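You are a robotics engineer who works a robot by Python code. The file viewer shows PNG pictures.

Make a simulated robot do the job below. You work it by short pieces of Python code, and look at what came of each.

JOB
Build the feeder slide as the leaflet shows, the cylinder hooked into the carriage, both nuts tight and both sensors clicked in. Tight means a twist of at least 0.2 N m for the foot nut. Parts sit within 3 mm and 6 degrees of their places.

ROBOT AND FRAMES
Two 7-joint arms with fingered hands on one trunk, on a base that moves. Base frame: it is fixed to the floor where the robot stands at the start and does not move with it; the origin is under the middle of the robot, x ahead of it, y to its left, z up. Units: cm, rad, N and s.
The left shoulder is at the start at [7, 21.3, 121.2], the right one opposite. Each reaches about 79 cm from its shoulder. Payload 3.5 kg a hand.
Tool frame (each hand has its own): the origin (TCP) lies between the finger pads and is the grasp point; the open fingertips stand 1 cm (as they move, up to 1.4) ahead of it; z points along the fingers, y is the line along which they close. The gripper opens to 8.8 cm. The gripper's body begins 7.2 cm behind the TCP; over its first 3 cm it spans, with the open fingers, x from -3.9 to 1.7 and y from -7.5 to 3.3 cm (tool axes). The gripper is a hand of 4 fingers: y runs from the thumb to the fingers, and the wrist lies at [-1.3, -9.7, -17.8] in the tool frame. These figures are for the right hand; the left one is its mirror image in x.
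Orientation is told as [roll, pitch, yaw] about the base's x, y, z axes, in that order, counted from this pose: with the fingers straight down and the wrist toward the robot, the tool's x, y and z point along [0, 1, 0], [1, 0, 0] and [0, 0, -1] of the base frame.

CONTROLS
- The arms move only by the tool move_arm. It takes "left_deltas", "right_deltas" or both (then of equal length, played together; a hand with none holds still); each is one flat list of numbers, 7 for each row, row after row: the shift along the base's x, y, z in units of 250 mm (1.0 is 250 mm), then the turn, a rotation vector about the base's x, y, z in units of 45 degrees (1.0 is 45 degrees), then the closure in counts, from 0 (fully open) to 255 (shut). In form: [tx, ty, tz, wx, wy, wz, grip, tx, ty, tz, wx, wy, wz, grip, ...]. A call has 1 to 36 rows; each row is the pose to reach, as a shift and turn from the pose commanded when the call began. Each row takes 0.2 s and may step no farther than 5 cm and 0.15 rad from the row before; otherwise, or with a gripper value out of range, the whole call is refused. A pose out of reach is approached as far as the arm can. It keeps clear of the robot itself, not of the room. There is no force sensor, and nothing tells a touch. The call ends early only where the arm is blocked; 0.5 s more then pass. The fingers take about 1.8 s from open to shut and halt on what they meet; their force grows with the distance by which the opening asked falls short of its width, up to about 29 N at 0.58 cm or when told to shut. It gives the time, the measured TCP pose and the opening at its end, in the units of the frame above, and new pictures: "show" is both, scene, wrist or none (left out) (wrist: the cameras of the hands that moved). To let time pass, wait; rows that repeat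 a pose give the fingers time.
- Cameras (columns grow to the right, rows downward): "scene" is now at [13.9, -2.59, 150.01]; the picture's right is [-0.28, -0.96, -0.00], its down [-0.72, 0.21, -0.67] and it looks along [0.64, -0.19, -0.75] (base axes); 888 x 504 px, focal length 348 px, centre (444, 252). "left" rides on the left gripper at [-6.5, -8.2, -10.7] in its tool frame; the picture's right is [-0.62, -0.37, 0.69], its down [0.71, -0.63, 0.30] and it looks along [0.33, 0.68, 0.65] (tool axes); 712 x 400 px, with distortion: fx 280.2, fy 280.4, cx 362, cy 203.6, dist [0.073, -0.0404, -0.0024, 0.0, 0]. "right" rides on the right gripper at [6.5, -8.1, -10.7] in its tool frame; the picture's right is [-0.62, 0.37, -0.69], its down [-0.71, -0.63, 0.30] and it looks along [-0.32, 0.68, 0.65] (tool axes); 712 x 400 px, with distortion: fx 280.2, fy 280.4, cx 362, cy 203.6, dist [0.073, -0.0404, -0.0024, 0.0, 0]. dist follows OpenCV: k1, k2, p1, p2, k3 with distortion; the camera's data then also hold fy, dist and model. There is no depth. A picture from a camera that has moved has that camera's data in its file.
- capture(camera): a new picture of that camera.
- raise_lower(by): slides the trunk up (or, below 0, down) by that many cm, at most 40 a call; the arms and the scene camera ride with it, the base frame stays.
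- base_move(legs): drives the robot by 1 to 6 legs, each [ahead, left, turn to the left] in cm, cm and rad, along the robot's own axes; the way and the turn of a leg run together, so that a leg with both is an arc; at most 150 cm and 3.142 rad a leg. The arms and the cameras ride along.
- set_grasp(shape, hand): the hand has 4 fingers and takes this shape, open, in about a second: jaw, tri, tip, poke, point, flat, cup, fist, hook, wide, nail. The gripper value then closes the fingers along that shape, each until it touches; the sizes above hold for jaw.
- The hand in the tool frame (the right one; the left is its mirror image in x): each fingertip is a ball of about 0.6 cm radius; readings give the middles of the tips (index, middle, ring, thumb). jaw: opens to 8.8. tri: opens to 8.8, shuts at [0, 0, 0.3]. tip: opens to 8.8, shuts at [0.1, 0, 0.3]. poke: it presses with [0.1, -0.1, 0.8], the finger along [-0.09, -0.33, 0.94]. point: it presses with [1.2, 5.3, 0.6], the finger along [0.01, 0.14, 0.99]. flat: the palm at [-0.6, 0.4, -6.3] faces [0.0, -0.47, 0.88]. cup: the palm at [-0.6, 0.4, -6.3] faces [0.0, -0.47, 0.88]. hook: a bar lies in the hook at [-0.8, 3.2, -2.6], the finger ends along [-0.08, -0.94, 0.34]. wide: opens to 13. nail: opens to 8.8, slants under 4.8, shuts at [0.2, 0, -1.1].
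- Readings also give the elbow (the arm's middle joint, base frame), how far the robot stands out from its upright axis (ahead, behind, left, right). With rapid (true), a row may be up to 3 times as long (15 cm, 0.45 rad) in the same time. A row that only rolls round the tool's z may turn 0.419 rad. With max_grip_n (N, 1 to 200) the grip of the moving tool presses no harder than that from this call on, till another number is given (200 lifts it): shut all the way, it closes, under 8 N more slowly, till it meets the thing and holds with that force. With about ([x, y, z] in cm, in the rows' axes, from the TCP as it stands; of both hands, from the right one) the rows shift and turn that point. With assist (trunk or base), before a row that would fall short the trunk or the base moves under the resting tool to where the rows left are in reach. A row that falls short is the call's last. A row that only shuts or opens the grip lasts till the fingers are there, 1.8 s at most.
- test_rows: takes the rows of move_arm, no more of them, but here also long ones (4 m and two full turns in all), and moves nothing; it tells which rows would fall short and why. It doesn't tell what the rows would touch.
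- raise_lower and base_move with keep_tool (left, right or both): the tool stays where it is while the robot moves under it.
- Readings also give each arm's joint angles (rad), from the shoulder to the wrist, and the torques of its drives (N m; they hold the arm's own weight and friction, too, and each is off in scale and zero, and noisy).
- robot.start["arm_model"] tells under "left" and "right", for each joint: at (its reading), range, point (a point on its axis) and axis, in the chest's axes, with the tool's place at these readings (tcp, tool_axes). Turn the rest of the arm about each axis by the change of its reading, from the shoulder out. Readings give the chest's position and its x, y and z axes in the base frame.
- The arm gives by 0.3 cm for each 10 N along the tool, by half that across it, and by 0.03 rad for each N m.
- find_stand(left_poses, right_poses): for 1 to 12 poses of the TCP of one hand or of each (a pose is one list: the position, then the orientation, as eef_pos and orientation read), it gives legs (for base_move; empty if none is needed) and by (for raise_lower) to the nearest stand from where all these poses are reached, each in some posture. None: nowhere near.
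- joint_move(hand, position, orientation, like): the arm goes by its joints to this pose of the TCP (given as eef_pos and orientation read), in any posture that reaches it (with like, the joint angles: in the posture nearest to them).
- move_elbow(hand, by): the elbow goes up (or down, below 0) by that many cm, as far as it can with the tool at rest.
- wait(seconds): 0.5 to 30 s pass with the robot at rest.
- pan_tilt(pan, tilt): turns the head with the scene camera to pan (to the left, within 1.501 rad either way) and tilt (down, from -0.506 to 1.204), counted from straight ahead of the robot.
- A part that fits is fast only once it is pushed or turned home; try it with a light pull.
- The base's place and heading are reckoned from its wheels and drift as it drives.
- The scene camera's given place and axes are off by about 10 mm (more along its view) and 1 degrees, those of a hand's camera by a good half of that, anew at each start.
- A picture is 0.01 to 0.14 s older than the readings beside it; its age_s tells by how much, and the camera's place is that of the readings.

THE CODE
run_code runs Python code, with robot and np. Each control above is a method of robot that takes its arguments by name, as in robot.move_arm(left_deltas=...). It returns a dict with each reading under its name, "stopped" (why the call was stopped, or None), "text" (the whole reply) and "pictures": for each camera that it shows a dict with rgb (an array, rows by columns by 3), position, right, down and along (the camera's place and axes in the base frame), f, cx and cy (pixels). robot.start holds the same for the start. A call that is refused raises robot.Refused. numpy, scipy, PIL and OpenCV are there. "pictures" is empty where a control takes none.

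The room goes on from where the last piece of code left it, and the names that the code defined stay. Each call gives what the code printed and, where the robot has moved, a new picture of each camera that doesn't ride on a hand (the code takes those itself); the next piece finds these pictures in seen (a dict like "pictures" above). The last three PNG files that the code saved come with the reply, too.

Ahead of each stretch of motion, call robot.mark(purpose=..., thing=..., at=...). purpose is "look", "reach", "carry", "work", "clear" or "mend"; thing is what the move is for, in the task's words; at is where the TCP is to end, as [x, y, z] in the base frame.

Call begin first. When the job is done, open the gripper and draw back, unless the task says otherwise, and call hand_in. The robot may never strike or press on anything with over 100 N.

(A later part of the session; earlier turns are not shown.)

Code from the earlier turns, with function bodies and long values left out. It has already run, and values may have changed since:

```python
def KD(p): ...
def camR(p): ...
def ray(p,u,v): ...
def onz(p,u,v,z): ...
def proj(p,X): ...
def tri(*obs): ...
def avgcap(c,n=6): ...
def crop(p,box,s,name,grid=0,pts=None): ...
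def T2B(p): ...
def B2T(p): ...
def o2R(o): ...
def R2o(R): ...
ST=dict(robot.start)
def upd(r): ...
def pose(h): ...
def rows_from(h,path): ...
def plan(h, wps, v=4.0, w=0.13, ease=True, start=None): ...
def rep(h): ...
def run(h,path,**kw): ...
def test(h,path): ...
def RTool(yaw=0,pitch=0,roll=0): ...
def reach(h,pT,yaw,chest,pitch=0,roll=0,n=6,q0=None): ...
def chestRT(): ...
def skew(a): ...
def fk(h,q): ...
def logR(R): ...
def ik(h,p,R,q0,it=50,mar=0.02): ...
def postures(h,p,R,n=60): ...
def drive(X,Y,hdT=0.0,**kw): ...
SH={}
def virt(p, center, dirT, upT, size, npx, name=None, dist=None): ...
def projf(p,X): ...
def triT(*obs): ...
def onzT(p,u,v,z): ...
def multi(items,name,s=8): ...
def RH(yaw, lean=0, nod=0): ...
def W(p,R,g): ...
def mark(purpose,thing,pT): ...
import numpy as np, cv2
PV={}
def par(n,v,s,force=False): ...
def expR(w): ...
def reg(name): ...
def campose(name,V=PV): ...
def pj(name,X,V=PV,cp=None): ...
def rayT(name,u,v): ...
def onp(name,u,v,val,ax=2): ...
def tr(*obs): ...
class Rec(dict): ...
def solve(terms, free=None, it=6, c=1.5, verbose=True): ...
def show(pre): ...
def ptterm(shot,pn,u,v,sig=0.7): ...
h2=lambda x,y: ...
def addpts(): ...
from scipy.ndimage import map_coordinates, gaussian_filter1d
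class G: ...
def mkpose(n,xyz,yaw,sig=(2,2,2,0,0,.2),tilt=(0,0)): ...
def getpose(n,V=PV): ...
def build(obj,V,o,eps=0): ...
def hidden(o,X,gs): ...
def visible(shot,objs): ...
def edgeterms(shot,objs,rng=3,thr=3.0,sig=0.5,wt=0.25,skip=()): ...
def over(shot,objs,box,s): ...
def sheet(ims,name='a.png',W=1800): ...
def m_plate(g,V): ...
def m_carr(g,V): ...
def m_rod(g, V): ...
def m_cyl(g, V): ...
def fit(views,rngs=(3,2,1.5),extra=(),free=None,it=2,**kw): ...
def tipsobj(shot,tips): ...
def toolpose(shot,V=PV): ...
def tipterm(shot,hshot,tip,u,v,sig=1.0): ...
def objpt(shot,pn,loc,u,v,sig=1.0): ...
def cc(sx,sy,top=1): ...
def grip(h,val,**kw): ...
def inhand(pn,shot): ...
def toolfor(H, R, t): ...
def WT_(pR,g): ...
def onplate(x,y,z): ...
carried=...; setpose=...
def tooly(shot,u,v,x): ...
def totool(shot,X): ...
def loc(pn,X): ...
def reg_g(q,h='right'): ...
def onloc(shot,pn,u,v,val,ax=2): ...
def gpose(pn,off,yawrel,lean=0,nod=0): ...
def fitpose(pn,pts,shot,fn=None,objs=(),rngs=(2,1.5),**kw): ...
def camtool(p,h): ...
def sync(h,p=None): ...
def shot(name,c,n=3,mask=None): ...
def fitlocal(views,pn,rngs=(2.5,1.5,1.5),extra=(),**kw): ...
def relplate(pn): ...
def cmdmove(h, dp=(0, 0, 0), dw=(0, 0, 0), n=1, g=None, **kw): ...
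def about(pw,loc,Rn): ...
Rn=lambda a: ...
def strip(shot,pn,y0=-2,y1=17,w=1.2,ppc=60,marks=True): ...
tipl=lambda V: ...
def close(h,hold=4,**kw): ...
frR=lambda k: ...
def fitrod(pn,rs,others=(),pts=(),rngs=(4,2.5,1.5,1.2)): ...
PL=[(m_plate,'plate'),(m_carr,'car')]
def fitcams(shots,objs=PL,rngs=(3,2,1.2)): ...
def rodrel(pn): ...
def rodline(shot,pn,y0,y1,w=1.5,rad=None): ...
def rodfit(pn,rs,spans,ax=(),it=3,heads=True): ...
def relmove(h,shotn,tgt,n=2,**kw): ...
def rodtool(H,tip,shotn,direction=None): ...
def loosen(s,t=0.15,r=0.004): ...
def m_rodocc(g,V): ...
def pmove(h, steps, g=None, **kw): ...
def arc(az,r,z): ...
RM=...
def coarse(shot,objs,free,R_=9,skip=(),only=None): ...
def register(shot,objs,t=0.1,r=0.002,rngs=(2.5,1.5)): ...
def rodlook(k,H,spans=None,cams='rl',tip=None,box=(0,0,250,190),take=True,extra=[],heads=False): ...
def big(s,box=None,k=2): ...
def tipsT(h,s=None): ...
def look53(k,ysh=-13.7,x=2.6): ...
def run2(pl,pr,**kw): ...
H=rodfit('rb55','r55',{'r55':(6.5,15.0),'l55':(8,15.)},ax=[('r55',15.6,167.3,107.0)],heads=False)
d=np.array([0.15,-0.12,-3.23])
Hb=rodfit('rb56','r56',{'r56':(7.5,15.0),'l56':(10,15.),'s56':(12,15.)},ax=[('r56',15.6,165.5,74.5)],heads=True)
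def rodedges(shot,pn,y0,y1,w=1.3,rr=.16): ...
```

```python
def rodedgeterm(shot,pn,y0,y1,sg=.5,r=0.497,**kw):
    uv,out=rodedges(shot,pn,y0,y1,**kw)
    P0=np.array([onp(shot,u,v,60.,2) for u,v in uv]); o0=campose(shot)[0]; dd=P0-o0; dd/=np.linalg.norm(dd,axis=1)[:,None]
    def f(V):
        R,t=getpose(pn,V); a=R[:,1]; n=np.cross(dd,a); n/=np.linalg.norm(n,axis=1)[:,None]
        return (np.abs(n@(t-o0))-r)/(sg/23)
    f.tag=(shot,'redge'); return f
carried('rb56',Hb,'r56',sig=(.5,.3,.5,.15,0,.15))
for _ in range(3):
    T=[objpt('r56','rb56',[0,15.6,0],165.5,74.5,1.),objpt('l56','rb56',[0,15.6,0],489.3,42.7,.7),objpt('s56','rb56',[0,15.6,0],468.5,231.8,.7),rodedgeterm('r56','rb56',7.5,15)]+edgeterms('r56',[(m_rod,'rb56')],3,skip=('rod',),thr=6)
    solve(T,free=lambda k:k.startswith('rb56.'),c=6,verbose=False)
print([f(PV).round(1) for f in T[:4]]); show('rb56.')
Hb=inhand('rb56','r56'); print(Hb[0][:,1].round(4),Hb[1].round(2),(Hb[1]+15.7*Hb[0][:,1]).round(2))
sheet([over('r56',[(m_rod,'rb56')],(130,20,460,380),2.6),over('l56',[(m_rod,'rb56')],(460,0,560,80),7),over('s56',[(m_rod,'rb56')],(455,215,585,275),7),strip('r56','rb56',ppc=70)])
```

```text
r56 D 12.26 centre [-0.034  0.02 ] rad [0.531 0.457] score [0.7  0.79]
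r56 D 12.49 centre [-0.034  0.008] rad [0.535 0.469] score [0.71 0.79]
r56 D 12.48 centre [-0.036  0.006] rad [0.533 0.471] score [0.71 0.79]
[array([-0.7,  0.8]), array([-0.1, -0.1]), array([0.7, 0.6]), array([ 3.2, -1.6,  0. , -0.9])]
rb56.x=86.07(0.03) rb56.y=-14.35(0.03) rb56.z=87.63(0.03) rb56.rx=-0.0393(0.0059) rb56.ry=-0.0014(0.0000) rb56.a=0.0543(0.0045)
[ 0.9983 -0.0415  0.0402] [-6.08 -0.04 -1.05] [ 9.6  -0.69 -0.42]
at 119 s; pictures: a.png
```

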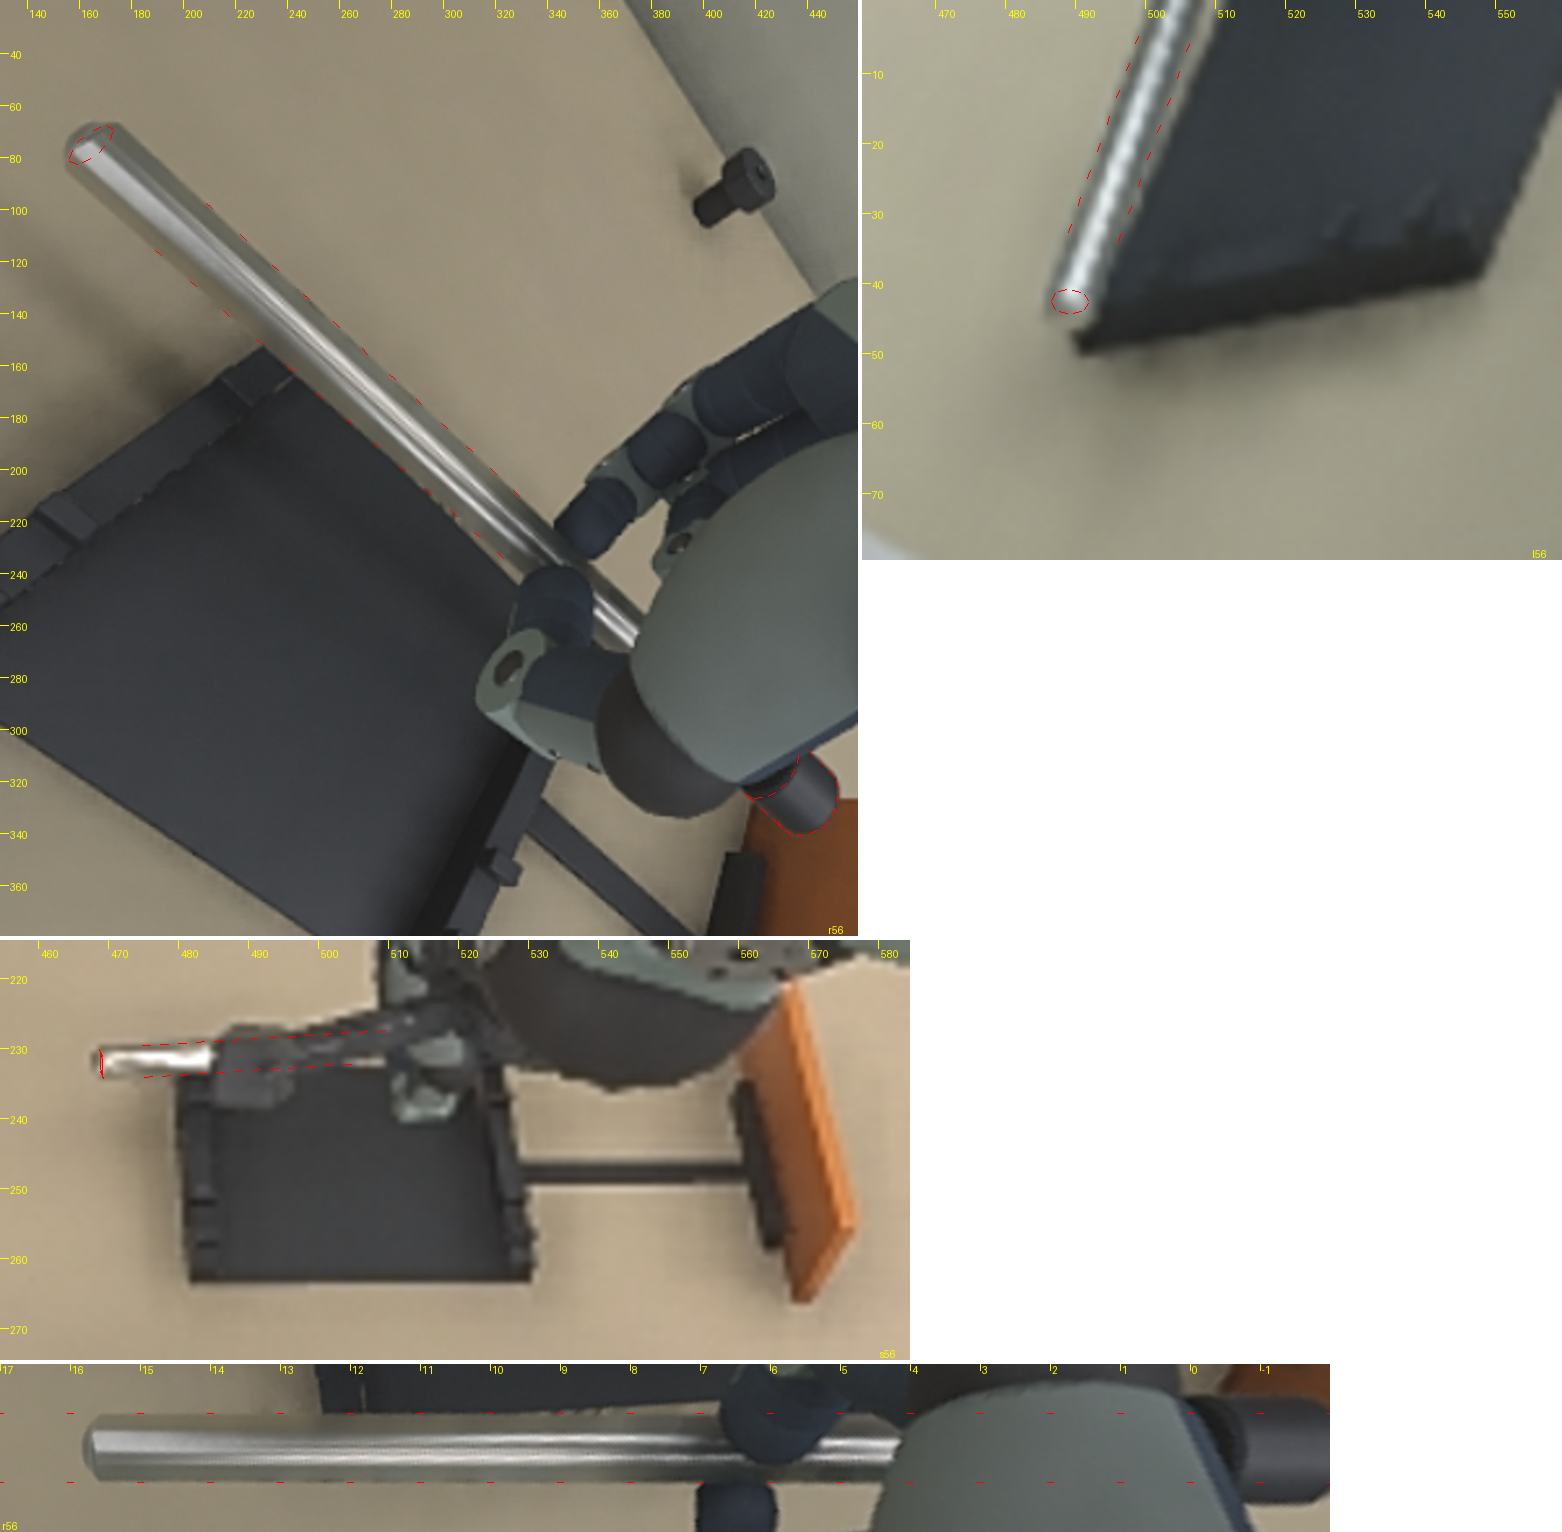

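```python
tg=rodtool(Hb,[-2.6,-13.95,1.85],'r56'); print(tg[0])
pT=tg[0]
path=plan('right',[WT_((np.array([76,-4.6,88.2]),tg[1]),255),WT_((pT+[1.6,-0.3,3.3],tg[1]),255),WT_((pT+[0.1,-0.2,1.4],tg[1]),255),WT_((pT,tg[1]),255)],v=2.6)
print(len(path)); test('right',path); run('right',path); print(ST['right_fingertips'])
def rodlook2(k,H,spans,tip=None,box=(0,0,300,200),lbox=(620,0,712,180),take=True,extra=[],edge=True):
    pn=f'rb{k}'; names=[f'r{k}',f'l{k}']
    if take: shot(f'r{k}','right',mask=RM); shot(f'l{k}','left',mask=SH['l25']['mask'])
    carried(pn,H,f'r{k}',sig=(.5,.05,.5,.1,0,.1))
    for s in names: register(s,PL+[(m_rod,'ra54')]*0+extra+[(m_rodocc,pn),(m_rodocc,'ra54')],t=.1 if s[0]=='r' else .05)
    carried(pn,H,f'r{k}',sig=(.5,.05 if tip is None else .5,.5,.1,0,.1))
    H=rodfit(pn,f'r{k}',{f'{c}{k}':spans[c] for c in 'rl' if c in spans},ax=[] if tip is None else [(f'r{k}',15.6,*tip)],heads=False)
    rodedges(f'r{k}',pn,*spans['r'])
    sheet([over(f'r{k}',PL+[(m_rod,pn)],box,900/(box[2]-box[0])),over(f'l{k}',PL+[(m_rod,pn)],lbox,4.5)]+[strip(s,pn,ppc=70) for s in names]); return H
Hb=rodlook2(57,Hb,dict(r=(7.5,15),l=(8.5,14.5)))
```

```text
[65.98326616 -2.09181955 84.57575282]
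11
every row is in reach
right fingertips at the last pose, as now bent (base frame): [[62.2, -24.2, 85.5], [61.0, -25.0, 89.3], [60.3, -26.2, 89.8], [60.6, -23.7, 85.7]]
right T [66.14 -2.08 84.54] rpy(deg) [ 2.2 -0.1 -1.8] w 0.42 q [1.841, -0.044, 0.637, 2.258, 1.019, 0.866, 0.71] elbowT [ 64. -11. 127.] tau [11.75, 0.06, 2.22, 1.27, 0.59, 0.57, 0.1] t 121.9
[[0.33, 0.56, -1.0], [-0.73, -0.17, -4.81], [-2.07, -0.33, -5.37], [0.2, -1.1, -1.31]]
r57 shift [ 1.5 -1. ] [-0.06  0.01 -0.01] [-0.0007  0.0005 -0.0009]
l57 shift [0.5 1. ] [ 0.   -0.07 -0.04] [-0.0004 -0.0018  0.0004]
{'r57': [0.1, 0.06, 0.01, 0.01, 0.49], 'l57': [-0.1, 0.0, 0.01, 0.01, 0.53]} [array([-0.,  0.]), array([ 0., -0.])]
rb57.x=66.05(0.09) rb57.y=-8.22(0.05) rb57.z=85.52(0.14) rb57.rx=-0.0394(0.0114) rb57.ry=-0.0015(0.0000) rb57.a=0.0230(0.0075)
axis in tool [ 0.9953 -0.0556  0.0788] shoulder [-6.07  0.15 -1.19] tip [ 9.56 -0.72  0.05]
shoulder [ -2.31 -29.67   1.98] tip [ -2.49 -13.98   1.36]
r57 D 12.74 centre [ 0.    -0.002] rad [0.481 0.491] score [0.45 0.55]
at 122 s; pictures: scene, a.png
```

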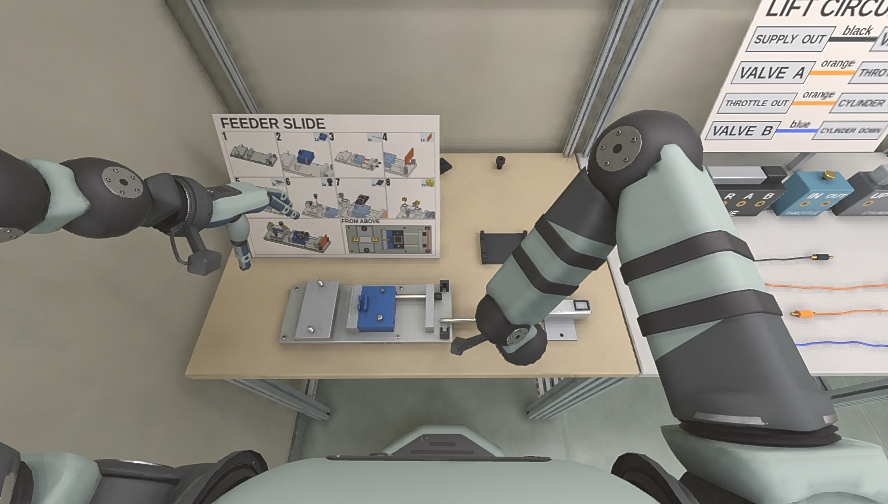

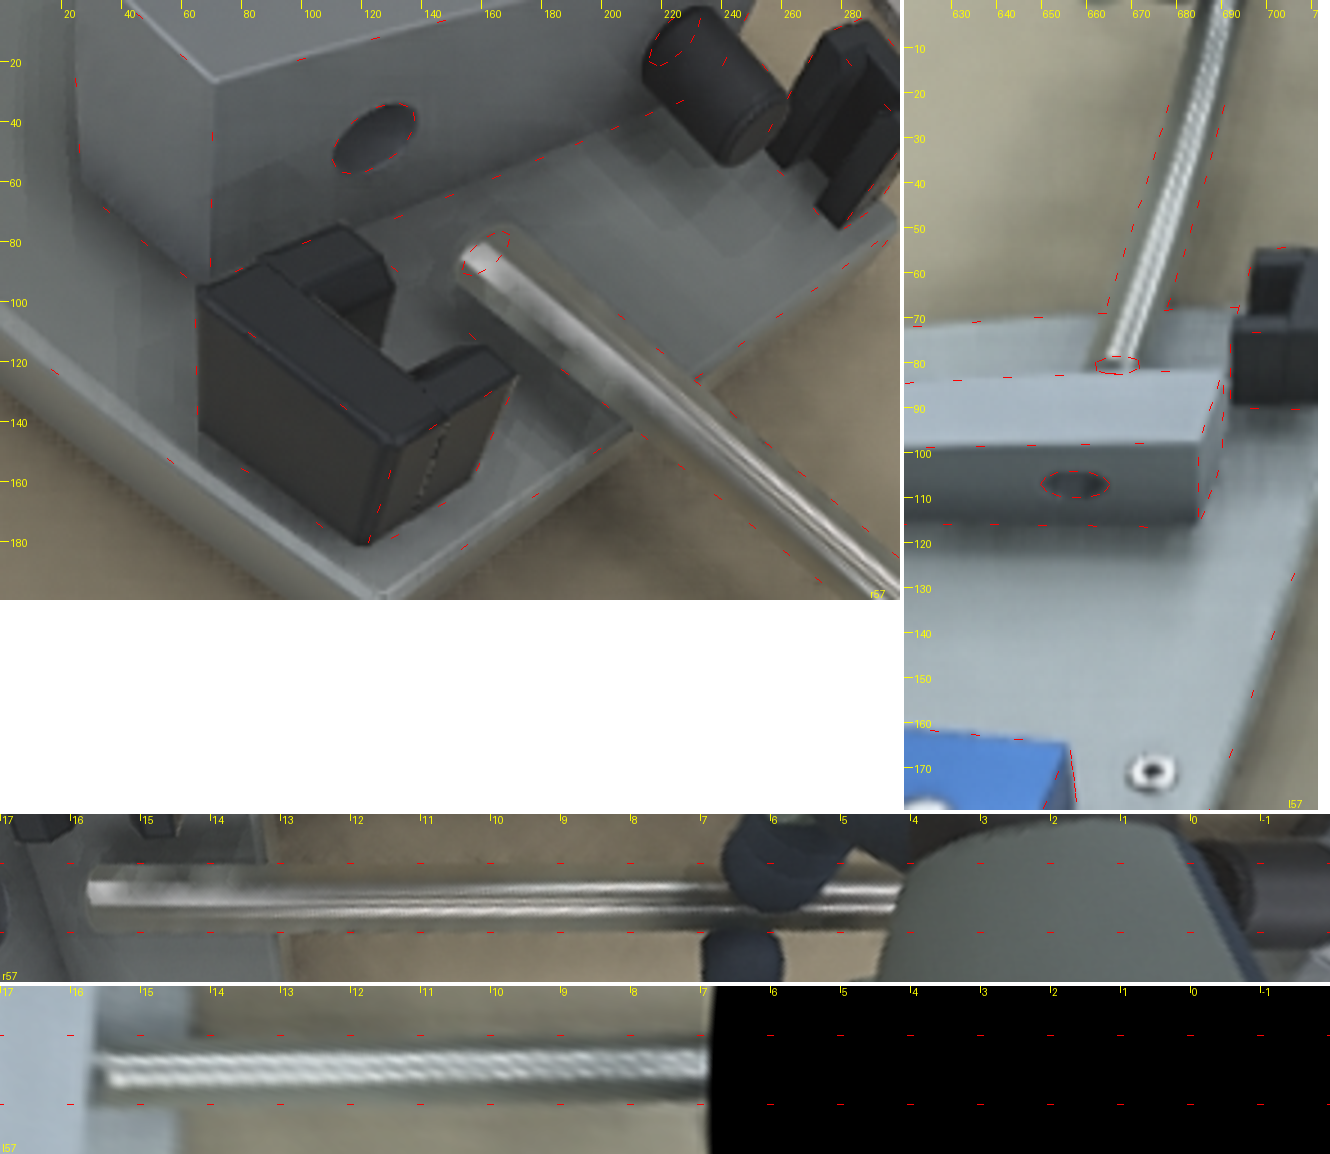

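```python
mark('work','second rod into the near bore',[65.6,4.2,84.2])
tg=rodtool(Hb,[-2.62,-13.15,1.76],'r57'); relmove('right','r57',tg,n=4)
Hb=rodlook2(58,Hb,dict(r=(7.5,15),l=(8.5,13.8)),box=(40,0,260,150))
```

```text
right T [65.85 -1.23 84.56] rpy(deg) [ 4.4  0.1 -2.5] w 0.42 q [1.834, -0.042, 0.648, 2.258, 1.009, 0.876, 0.731] elbowT [ 65. -11. 127.] tau [11.07, 0.6, 2.13, 0.82, 0.41, 0.67, 0.0] t 123.3
r58 shift [-0.5  1. ] [-0.    0.    0.02] [-0.0003  0.     -0.0018]
l58 shift [0.  0.5] [-0.   -0.05 -0.03] [-0.0002 -0.0016  0.0003]
{'r58': [0.14, 0.04, 0.01, 0.01, 0.5], 'l58': [-0.08, -0.02, 0.01, -0.01, 0.57]} [array([-0.,  0.]), array([ 0., -0.])]
rb58.x=65.69(0.10) rb58.y=-7.37(0.05) rb58.z=85.31(0.15) rb58.rx=0.0003(0.0125) rb58.ry=0.0003(0.0000) rb58.a=0.0090(0.0085)
axis in tool [ 0.9955 -0.0545  0.0769] shoulder [-6.07  0.12 -1.2 ] tip [ 9.56 -0.73  0.01]
shoulder [ -2.66 -28.81   1.78] tip [ -2.63 -13.11   1.78]
r58 D 12.7 centre [ 0.002 -0.008] rad [0.479 0.489] score [0.46 0.55]
at 123 s; pictures: scene, a.png
```

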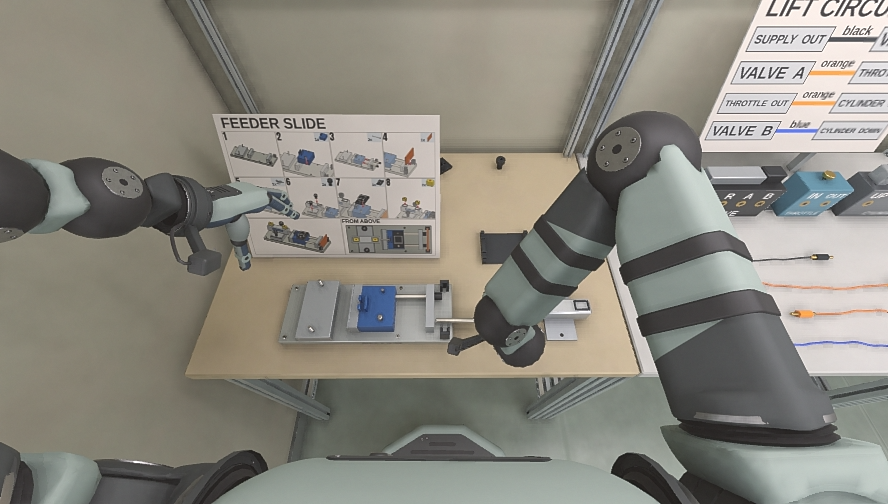

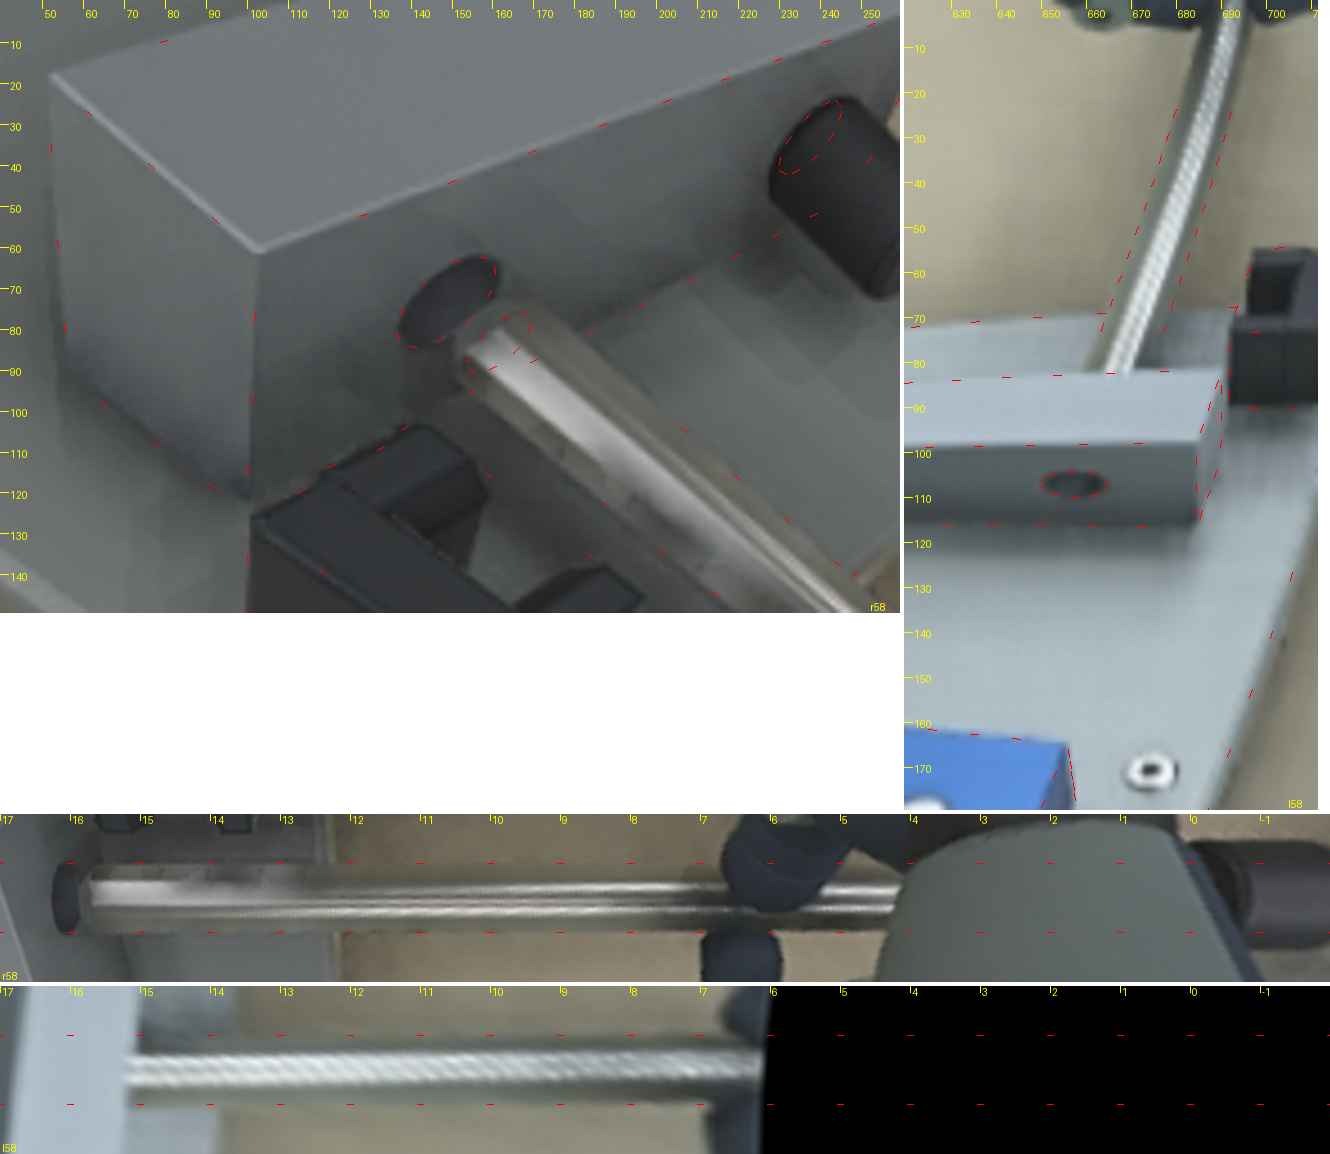

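```python
pmove('right',[[0,0.2,0],[0,0.5,0],[0,0.9,0],[0,1.3,0]])
Hb=rodlook2(59,Hb,dict(r=(7.5,14.2),l=(7.5,13.0)),box=(40,0,260,150))
```

```text
right T [65.86 -0.   84.52] rpy(deg) [ 4.4  0.1 -2.7] w 0.42 q [1.833, -0.084, 0.675, 2.238, 1.042, 0.843, 0.771] elbowT [ 65. -10. 126.] tau [11.48, 0.35, 2.6, 1.0, 0.6, 0.51, 0.11] t 124.4
r59 shift [-1.5  1. ] [ 0.03 -0.02  0.04] [-0.0008 -0.0003  0.0003]
l59 shift [0. 1.] [-0.   -0.06 -0.04] [-0.0007 -0.0015  0.0003]
{'r59': [0.1, 0.1, 0.01, 0.01, 0.48], 'l59': [-0.06, -0.08, -0.0, -0.0, 0.61]} [array([-0.1,  0. ]), array([ 0.2, -0.1])]
rb59.x=65.61(0.09) rb59.y=-6.16(0.05) rb59.z=85.50(0.15) rb59.rx=-0.0213(0.0129) rb59.ry=0.0004(0.0000) rb59.a=-0.0006(0.0084)
axis in tool [ 0.9942 -0.0458  0.0976] shoulder [-6.06  0.01 -1.41] tip [ 9.55 -0.71  0.13]
shoulder [ -2.72 -27.61   1.96] tip [ -2.54 -11.91   1.63]
r59 D 12.71 centre [ 0.006 -0.01 ] rad [0.475 0.503] score [0.44 0.53]
at 124 s; pictures: scene, a.png
```

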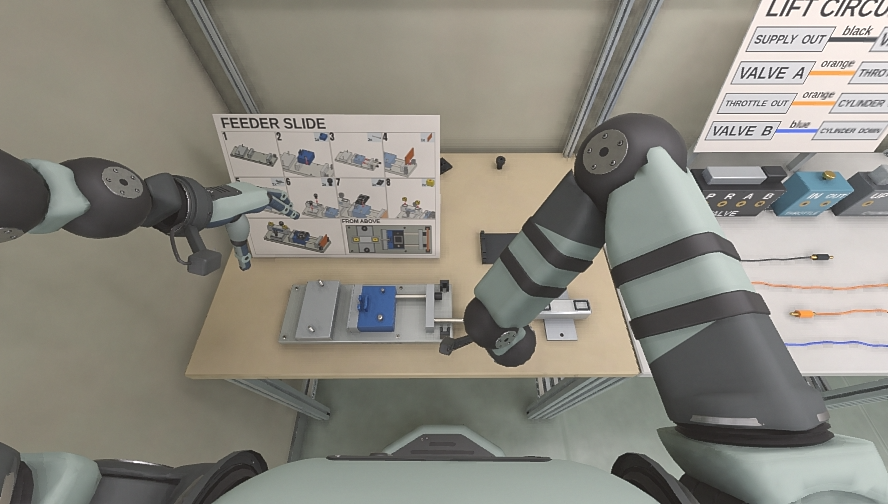

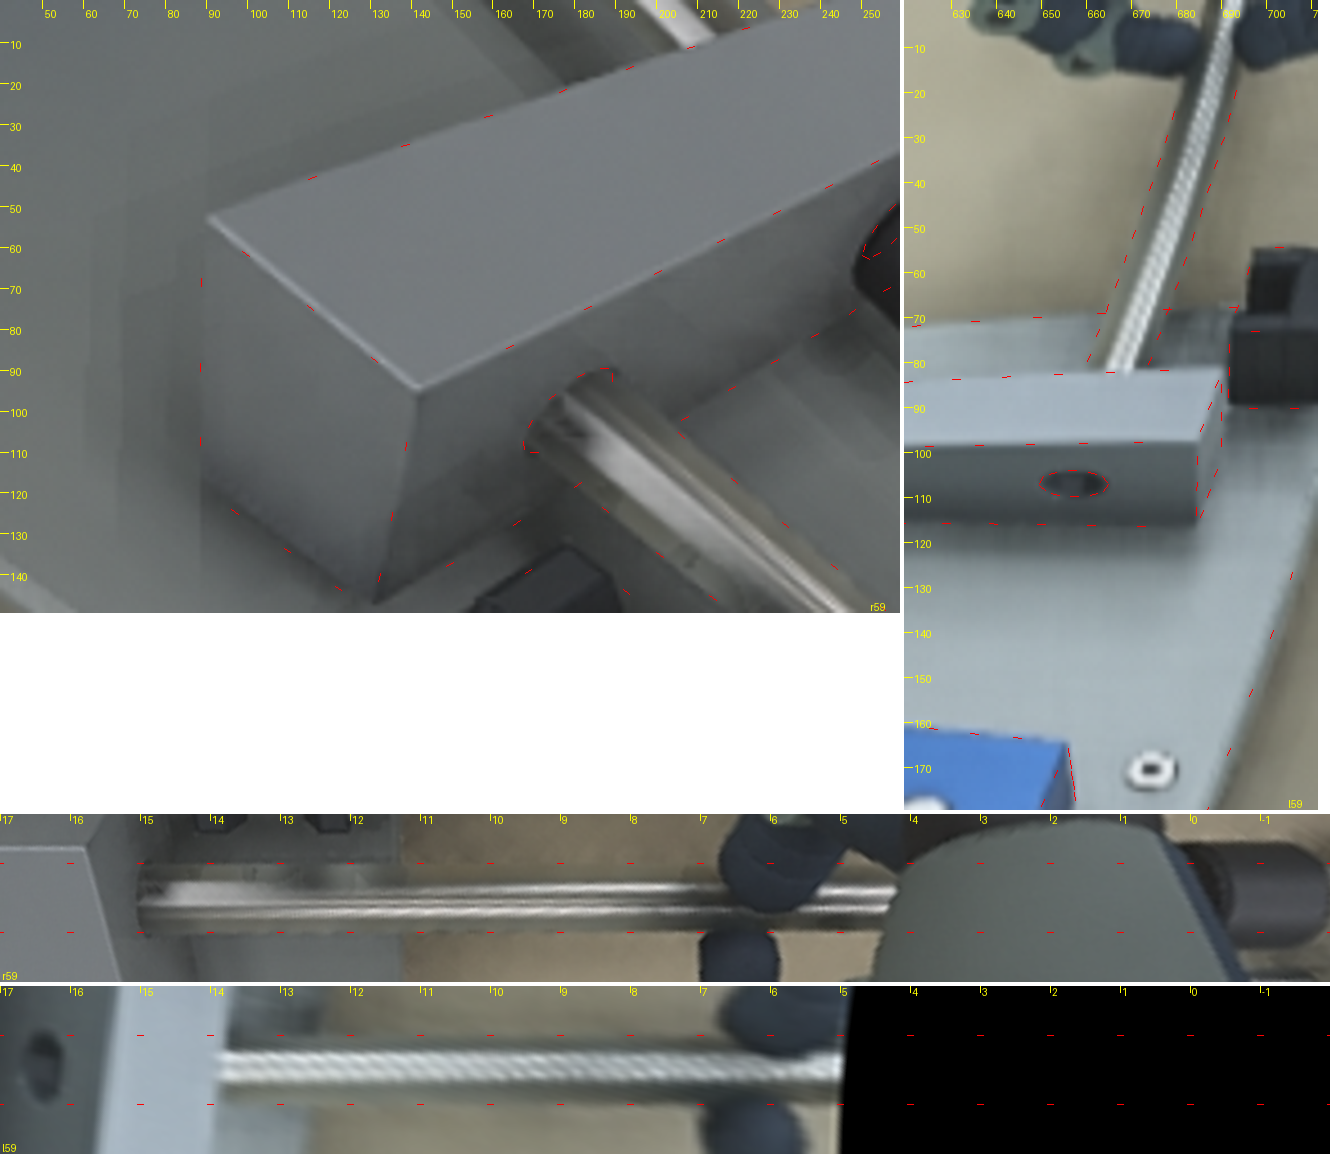

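```python
pmove('right',[[0,s,-0.05] for s in (0.4,1.1,1.9,2.7,3.4,3.95,4.2)])
p=B2T(pose('right')[0]); mark('reach','second rod near its head',p+[0,-4.95,-0.7])
pmove('right',[[0,0,0,200],[-0.05,-0.8,-0.15,200],[-0.1,-2.5,-0.38,200],[-0.13,-4.2,-0.6,200],[-0.15,-4.95,-0.7,200]])
print(ST['right_fingertips'])
shot('r60','right',mask=RM); shot('l60','left',mask=SH['l25']['mask'])
Rp,tp=getpose('plate'); setpose('rb60',Rp@expR([0.075,0,0]),tp+Rp@np.array([-2.62,-23.4,0.9]),(.5,.3,.5,.1,0,.1))
for s in ('r60','l60'): register(s,PL+[(m_rodocc,'rb60'),(m_rodocc,'ra54')],t=.1 if s[0]=='r' else .05)
H60=rodfit('rb60','r60',{'r60':(2.2,10.2),'l60':(2.5,9.6)},heads=True)
print([loc('plate',t) for t in tipsT('right','r60')])
sheet([over('r60',PL+[(m_rod,'rb60')],(140,0,460,330),3),over('l60',PL+[(m_rod,'rb60')],(580,0,712,200),5),strip('r60','rb60',ppc=70),strip('l60','rb60',ppc=70)])
```

```text
right T [65.66  4.33 84.56] rpy(deg) [ 4.4  0.2 -2.7] w 0.42 q [1.808, -0.194, 0.763, 2.149, 1.131, 0.749, 0.846] elbowT [ 64.  -7. 126.] tau [10.74, 0.39, 2.71, 0.25, 0.62, 0.46, 0.07] t 126.0
right T [65.73 -0.73 83.8 ] rpy(deg) [ 4.4  0.1 -2.7] w 1.88 q [1.805, -0.068, 0.648, 2.232, 1.025, 0.88, 0.75] elbowT [ 65. -10. 126.] tau [10.82, 0.7, 2.1, 0.7, 0.37, 0.47, -0.01] t 128.3
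[[0.15, 1.41, -1.0], [-0.7, -0.38, -4.01], [-2.07, -0.64, -4.66], [0.14, -1.58, -1.17]]
r60 shift [2. 0.] [-0.04  0.04  0.01] [-0.0004 -0.0004  0.0005]
l60 shift [0. 1.] [-0.   -0.08 -0.04] [-0.0004 -0.0017  0.    ]
{'r60': [-0.08, 0.2, -0.0, 0.0, 0.42], 'l60': [-0.06, -0.06, -0.0, -0.01, 0.59]} [array([-0.,  0.]), array([ 0.1, -0. ])]
rb60.x=65.53(0.06) rb60.y=-1.95(0.30) rb60.z=84.55(0.08) rb60.rx=0.0702(0.0114) rb60.ry=0.0000(0.0000) rb60.a=0.0023(0.0081)
axis in tool [ 0.9988 -0.0488  0.0055] shoulder [-1.2  -0.1  -0.83] tip [14.48 -0.87 -0.75]
shoulder [ -2.76 -23.39   1.01] tip [-2.62 -7.73  2.12]
[array([ -1.17, -22.14,   1.28]), array([ -3.02, -23.12,   4.22]), array([ -3.36, -24.51,   4.77]), array([ -4.16, -22.  ,   1.46])]
at 128 s; pictures: scene, a.png
```

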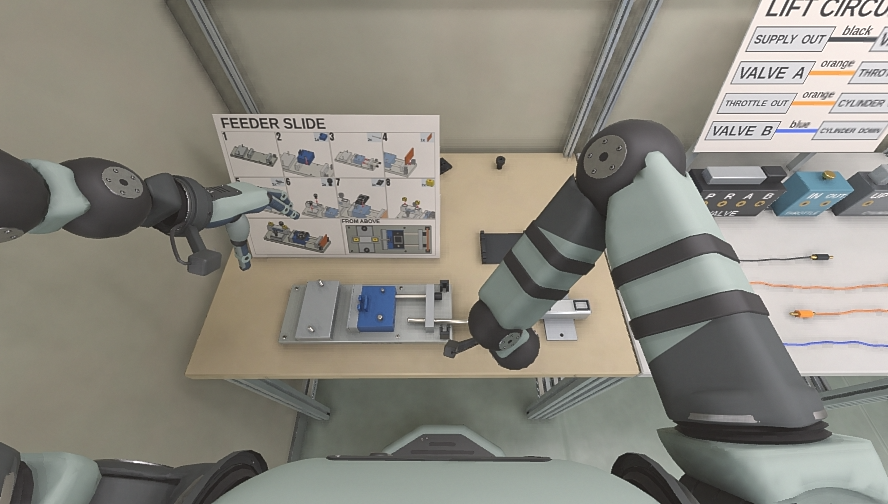

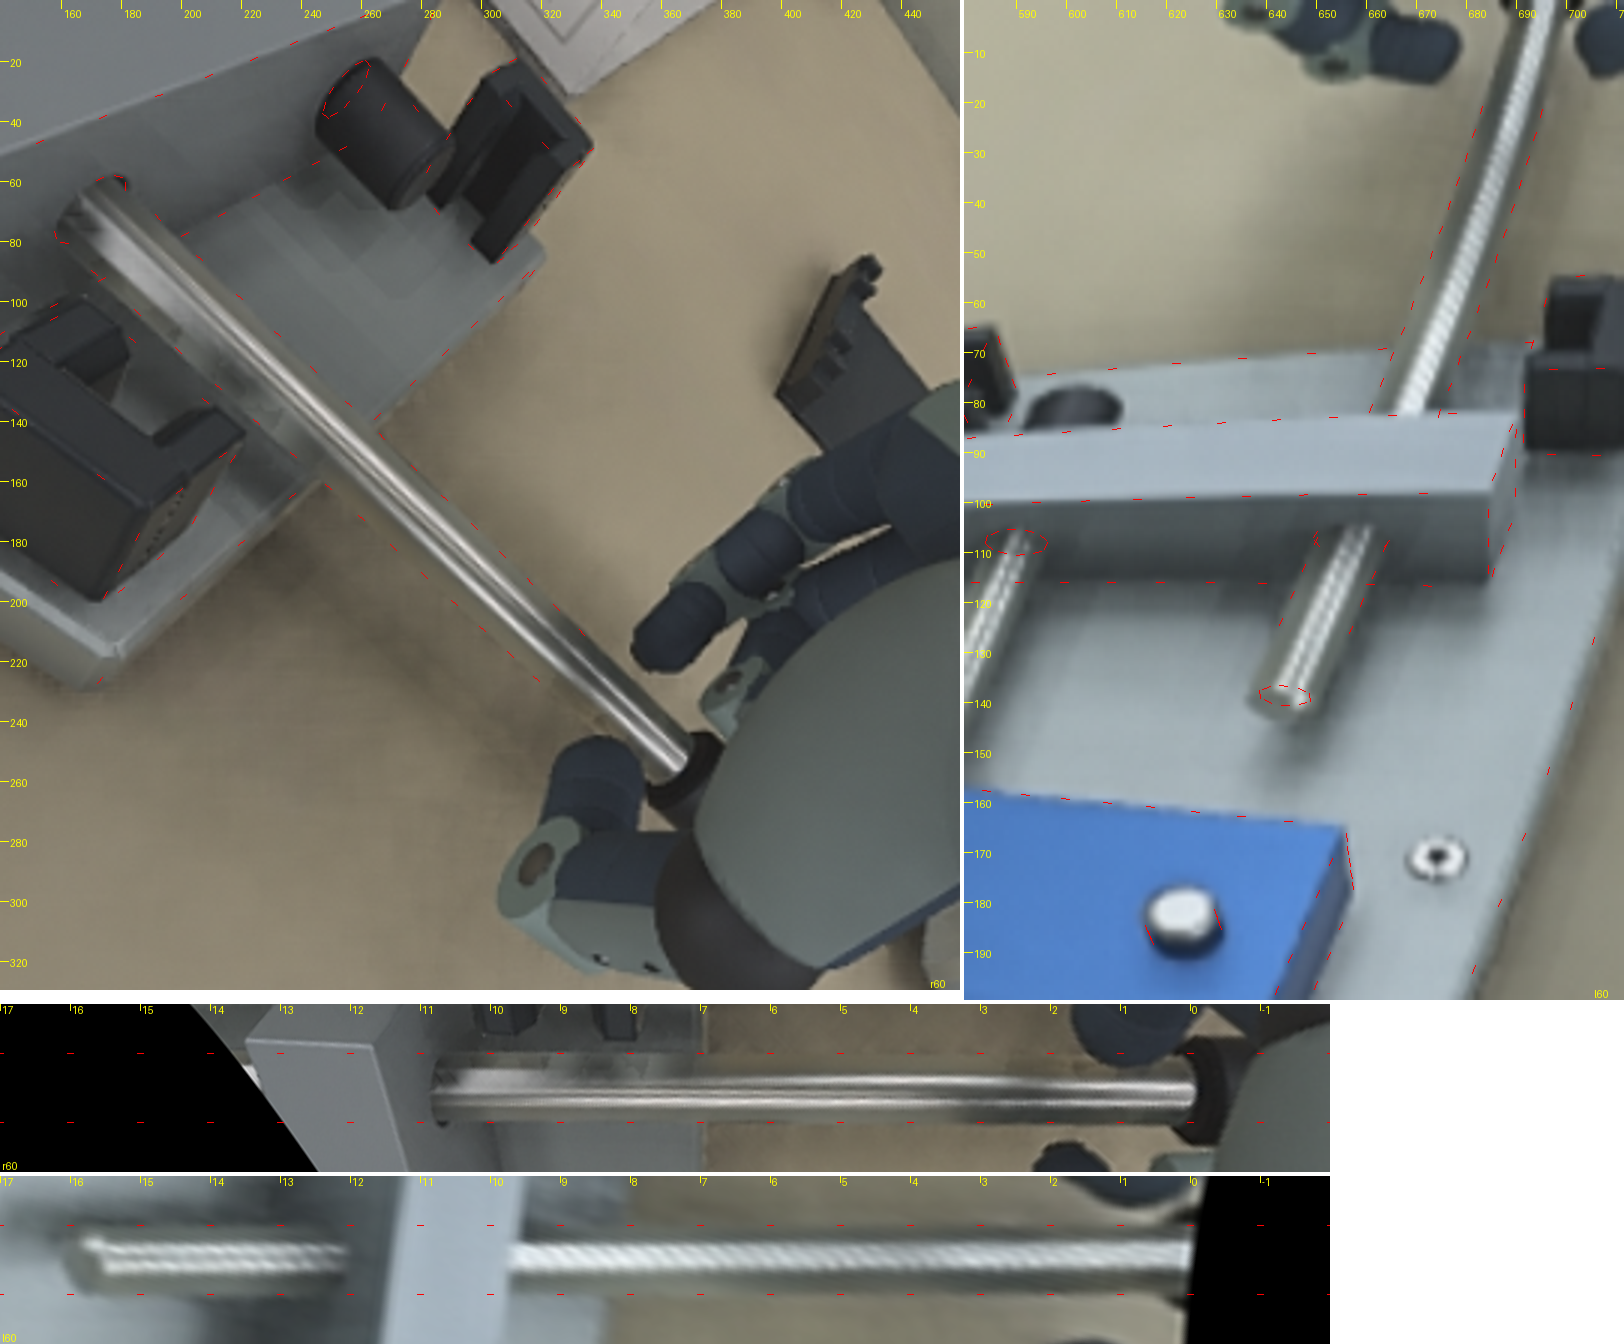

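```python
pmove('right',[[0,0,-0.25,200],[0,0,-0.25,255],[0,0,-0.25,255],[0,0,-0.25,255]],max_grip_n=5)
print(ST['right_fingertips'])
p=B2T(pose('right')[0]); mark('work','second rod into the carriage',p+[0.1,5.0,0.65])
pmove('right',[[0.05,0.1,0.3],[0.12,0.5,0.58],[0.15,1.2,0.64],[0.15,1.9,0.64],[0.15,2.2,0.64]])
print(ST['right_fingertips'])
Hb=(expR([0,-0.07,0])@H60[0],np.array([-1.2,-0.12,-1.15])); print(Hb[0][:,1])
Hb=rodlook2(61,Hb,dict(r=(2.2,8.0),l=(2.5,7.3)),box=(60,0,420,300))
```

```text
right T [65.72 -0.6  83.59] rpy(deg) [ 4.3  0.1 -2.7] w 0.5 q [1.799, -0.068, 0.644, 2.225, 1.018, 0.883, 0.742] elbowT [ 65. -11. 126.] tau [11.63, 0.3, 2.12, 1.46, 0.42, 0.4, 0.05] t 130.2
[[0.35, 0.59, -1.04], [-0.73, -0.31, -4.74], [-2.09, -0.64, -5.06], [0.22, -1.16, -1.21]]
right T [65.89  1.56 84.14] rpy(deg) [ 4.3  0.1 -2.7] w 0.47 q [1.812, -0.129, 0.696, 2.199, 1.07, 0.817, 0.801] elbowT [ 64.  -9. 126.] tau [10.67, 0.31, 2.48, 1.03, 0.42, 0.53, 0.03] t 131.5
[[0.35, 0.59, -1.04], [-0.71, -0.14, -4.81], [-2.13, -0.32, -5.4], [0.22, -1.16, -1.21]]
[ 0.99596315 -0.04882948  0.07531991]
r61 shift [-2.5 -2.5] [-0.03 -0.14  0.01] [-0.0001  0.0002  0.0002]
l61 shift [0. 1.] [-0.   -0.07 -0.04] [-0.0008 -0.0015  0.0003]
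{'r61': [-0.08, 0.2, -0.0, 0.0, 0.5], 'l61': [-0.08, -0.08, -0.01, -0.0, 0.63]} [array([-0., -0.]), array([0., 0.])]
rb61.x=65.62(0.05) rb61.y=0.14(0.05) rb61.z=85.23(0.08) rb61.rx=0.0062(0.0140) rb61.ry=0.0032(0.0000) rb61.a=0.0101(0.0094)
axis in tool [ 0.996  -0.0567  0.0693] shoulder [-1.2  -0.18 -1.17] tip [14.44 -1.08 -0.08]
shoulder [ -2.65 -21.3    1.7 ] tip [-2.63 -5.6   1.79]
r61 D 12.36 centre [ 0.03 -0.04] rad [0.491 0.493] score [0.51 0.58]
at 132 s; pictures: scene, a.png
```

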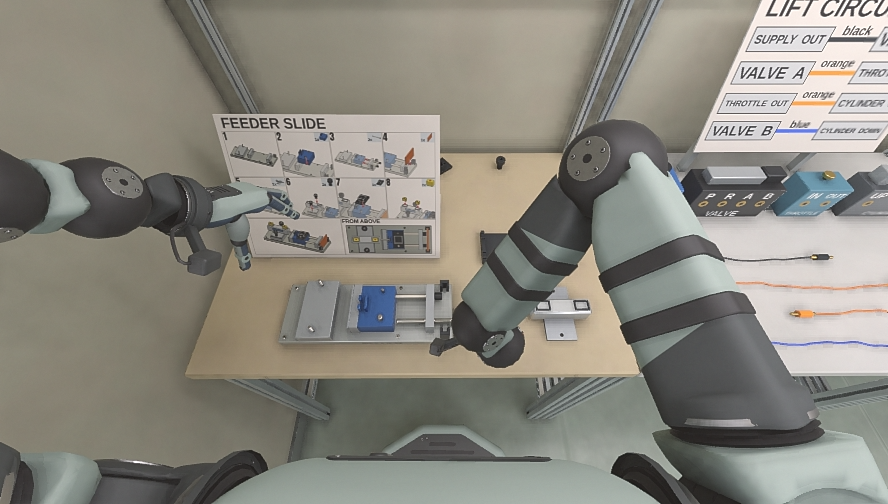

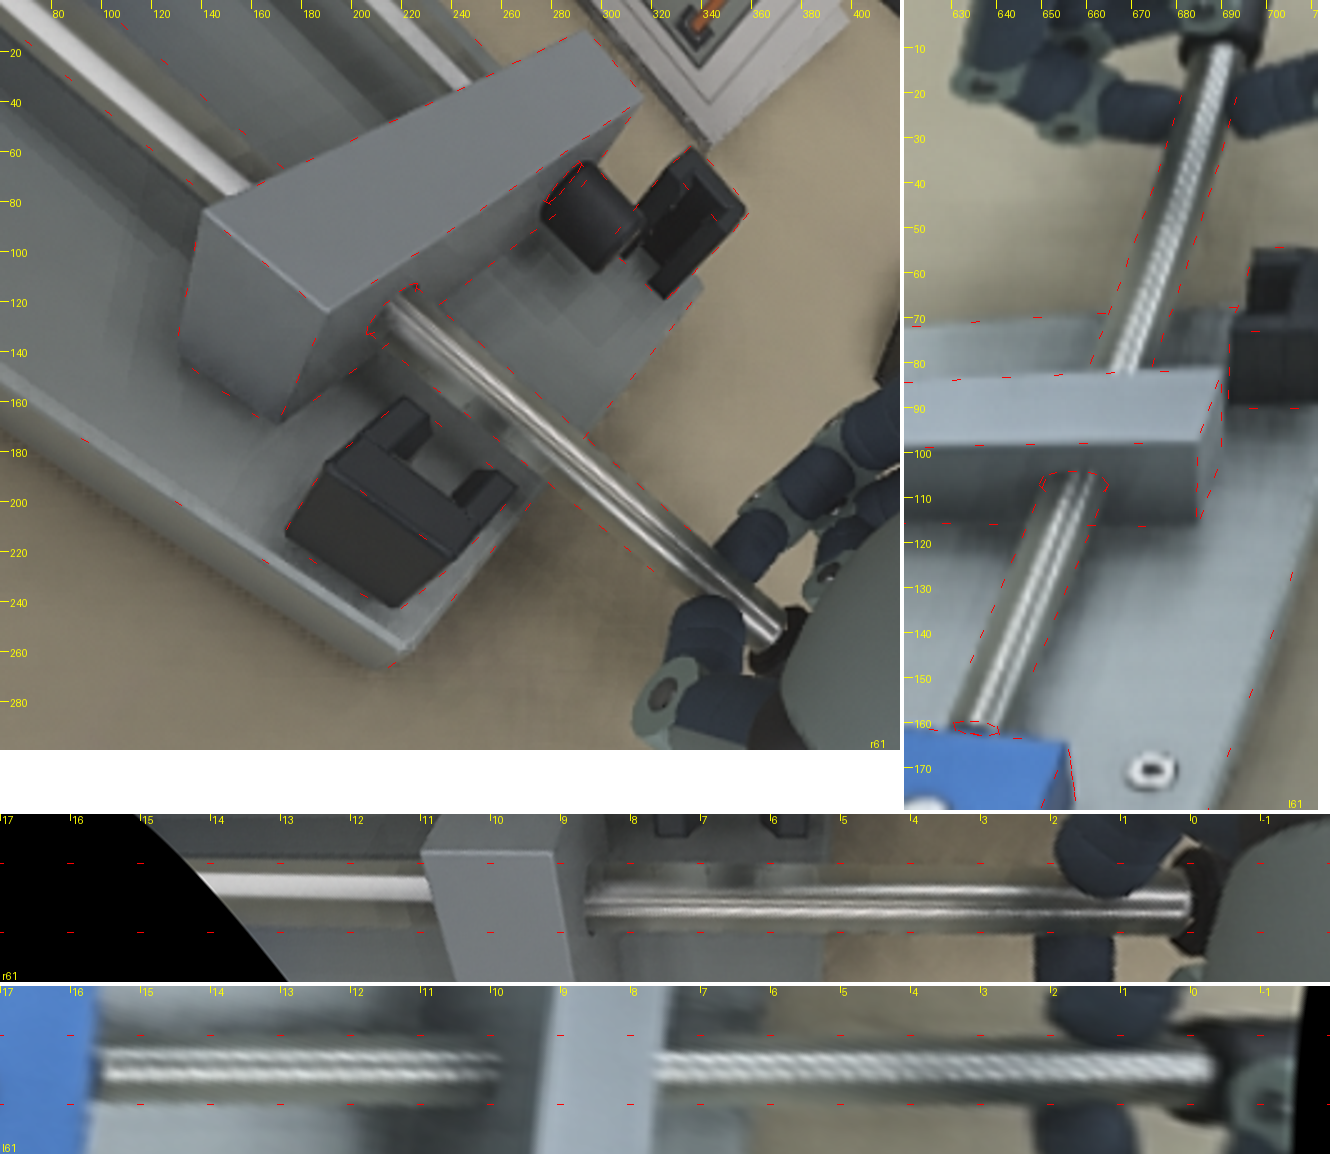

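```python
pmove('right',[[0,0.3,0.0],[0,0.65,0.0],[0,1.0,0.0],[0,1.4,0.0]])
print(ST['right_fingertips'])
Hb=rodlook2(62,Hb,dict(r=(2.2,6.8),l=(2.5,6.0)),box=(60,0,420,300))
```

```text
right T [65.87  3.03 84.13] rpy(deg) [ 4.4  0.  -2.6] w 0.46 q [1.808, -0.169, 0.724, 2.168, 1.094, 0.784, 0.826] elbowT [ 64.  -7. 126.] tau [10.63, 0.55, 2.33, 0.58, 0.57, 0.47, 0.08] t 132.6
[[0.35, 0.59, -1.04], [-0.71, -0.14, -4.81], [-2.13, -0.32, -5.4], [0.22, -1.16, -1.21]]
r62 shift [-3. -4.] [-0.03 -0.19  0.01] [-0.0005  0.0007 -0.0002]
l62 shift [0.5 1.5] [ 0.02 -0.06  0.07] [-0.0019 -0.002   0.0004]
{'r62': [-0.1, 0.2, 0.01, 0.0, 0.53], 'l62': [-0.08, -0.08, -0.01, 0.01, 0.65]} [array([ 0., -0.]), array([-0.,  0.])]
rb62.x=65.63(0.06) rb62.y=1.56(0.05) rb62.z=85.15(0.09) rb62.rx=0.0193(0.0182) rb62.ry=0.0025(0.0000) rb62.a=0.0154(0.0124)
axis in tool [ 0.9965 -0.061   0.0572] shoulder [-1.2  -0.15 -1.11] tip [14.44 -1.11 -0.21]
shoulder [ -2.62 -19.89   1.62] tip [-2.69 -4.19  1.92]
r62 D 12.35 centre [ 0.018 -0.038] rad [0.499 0.495] score [0.57 0.55]
at 133 s; pictures: scene, a.png
```

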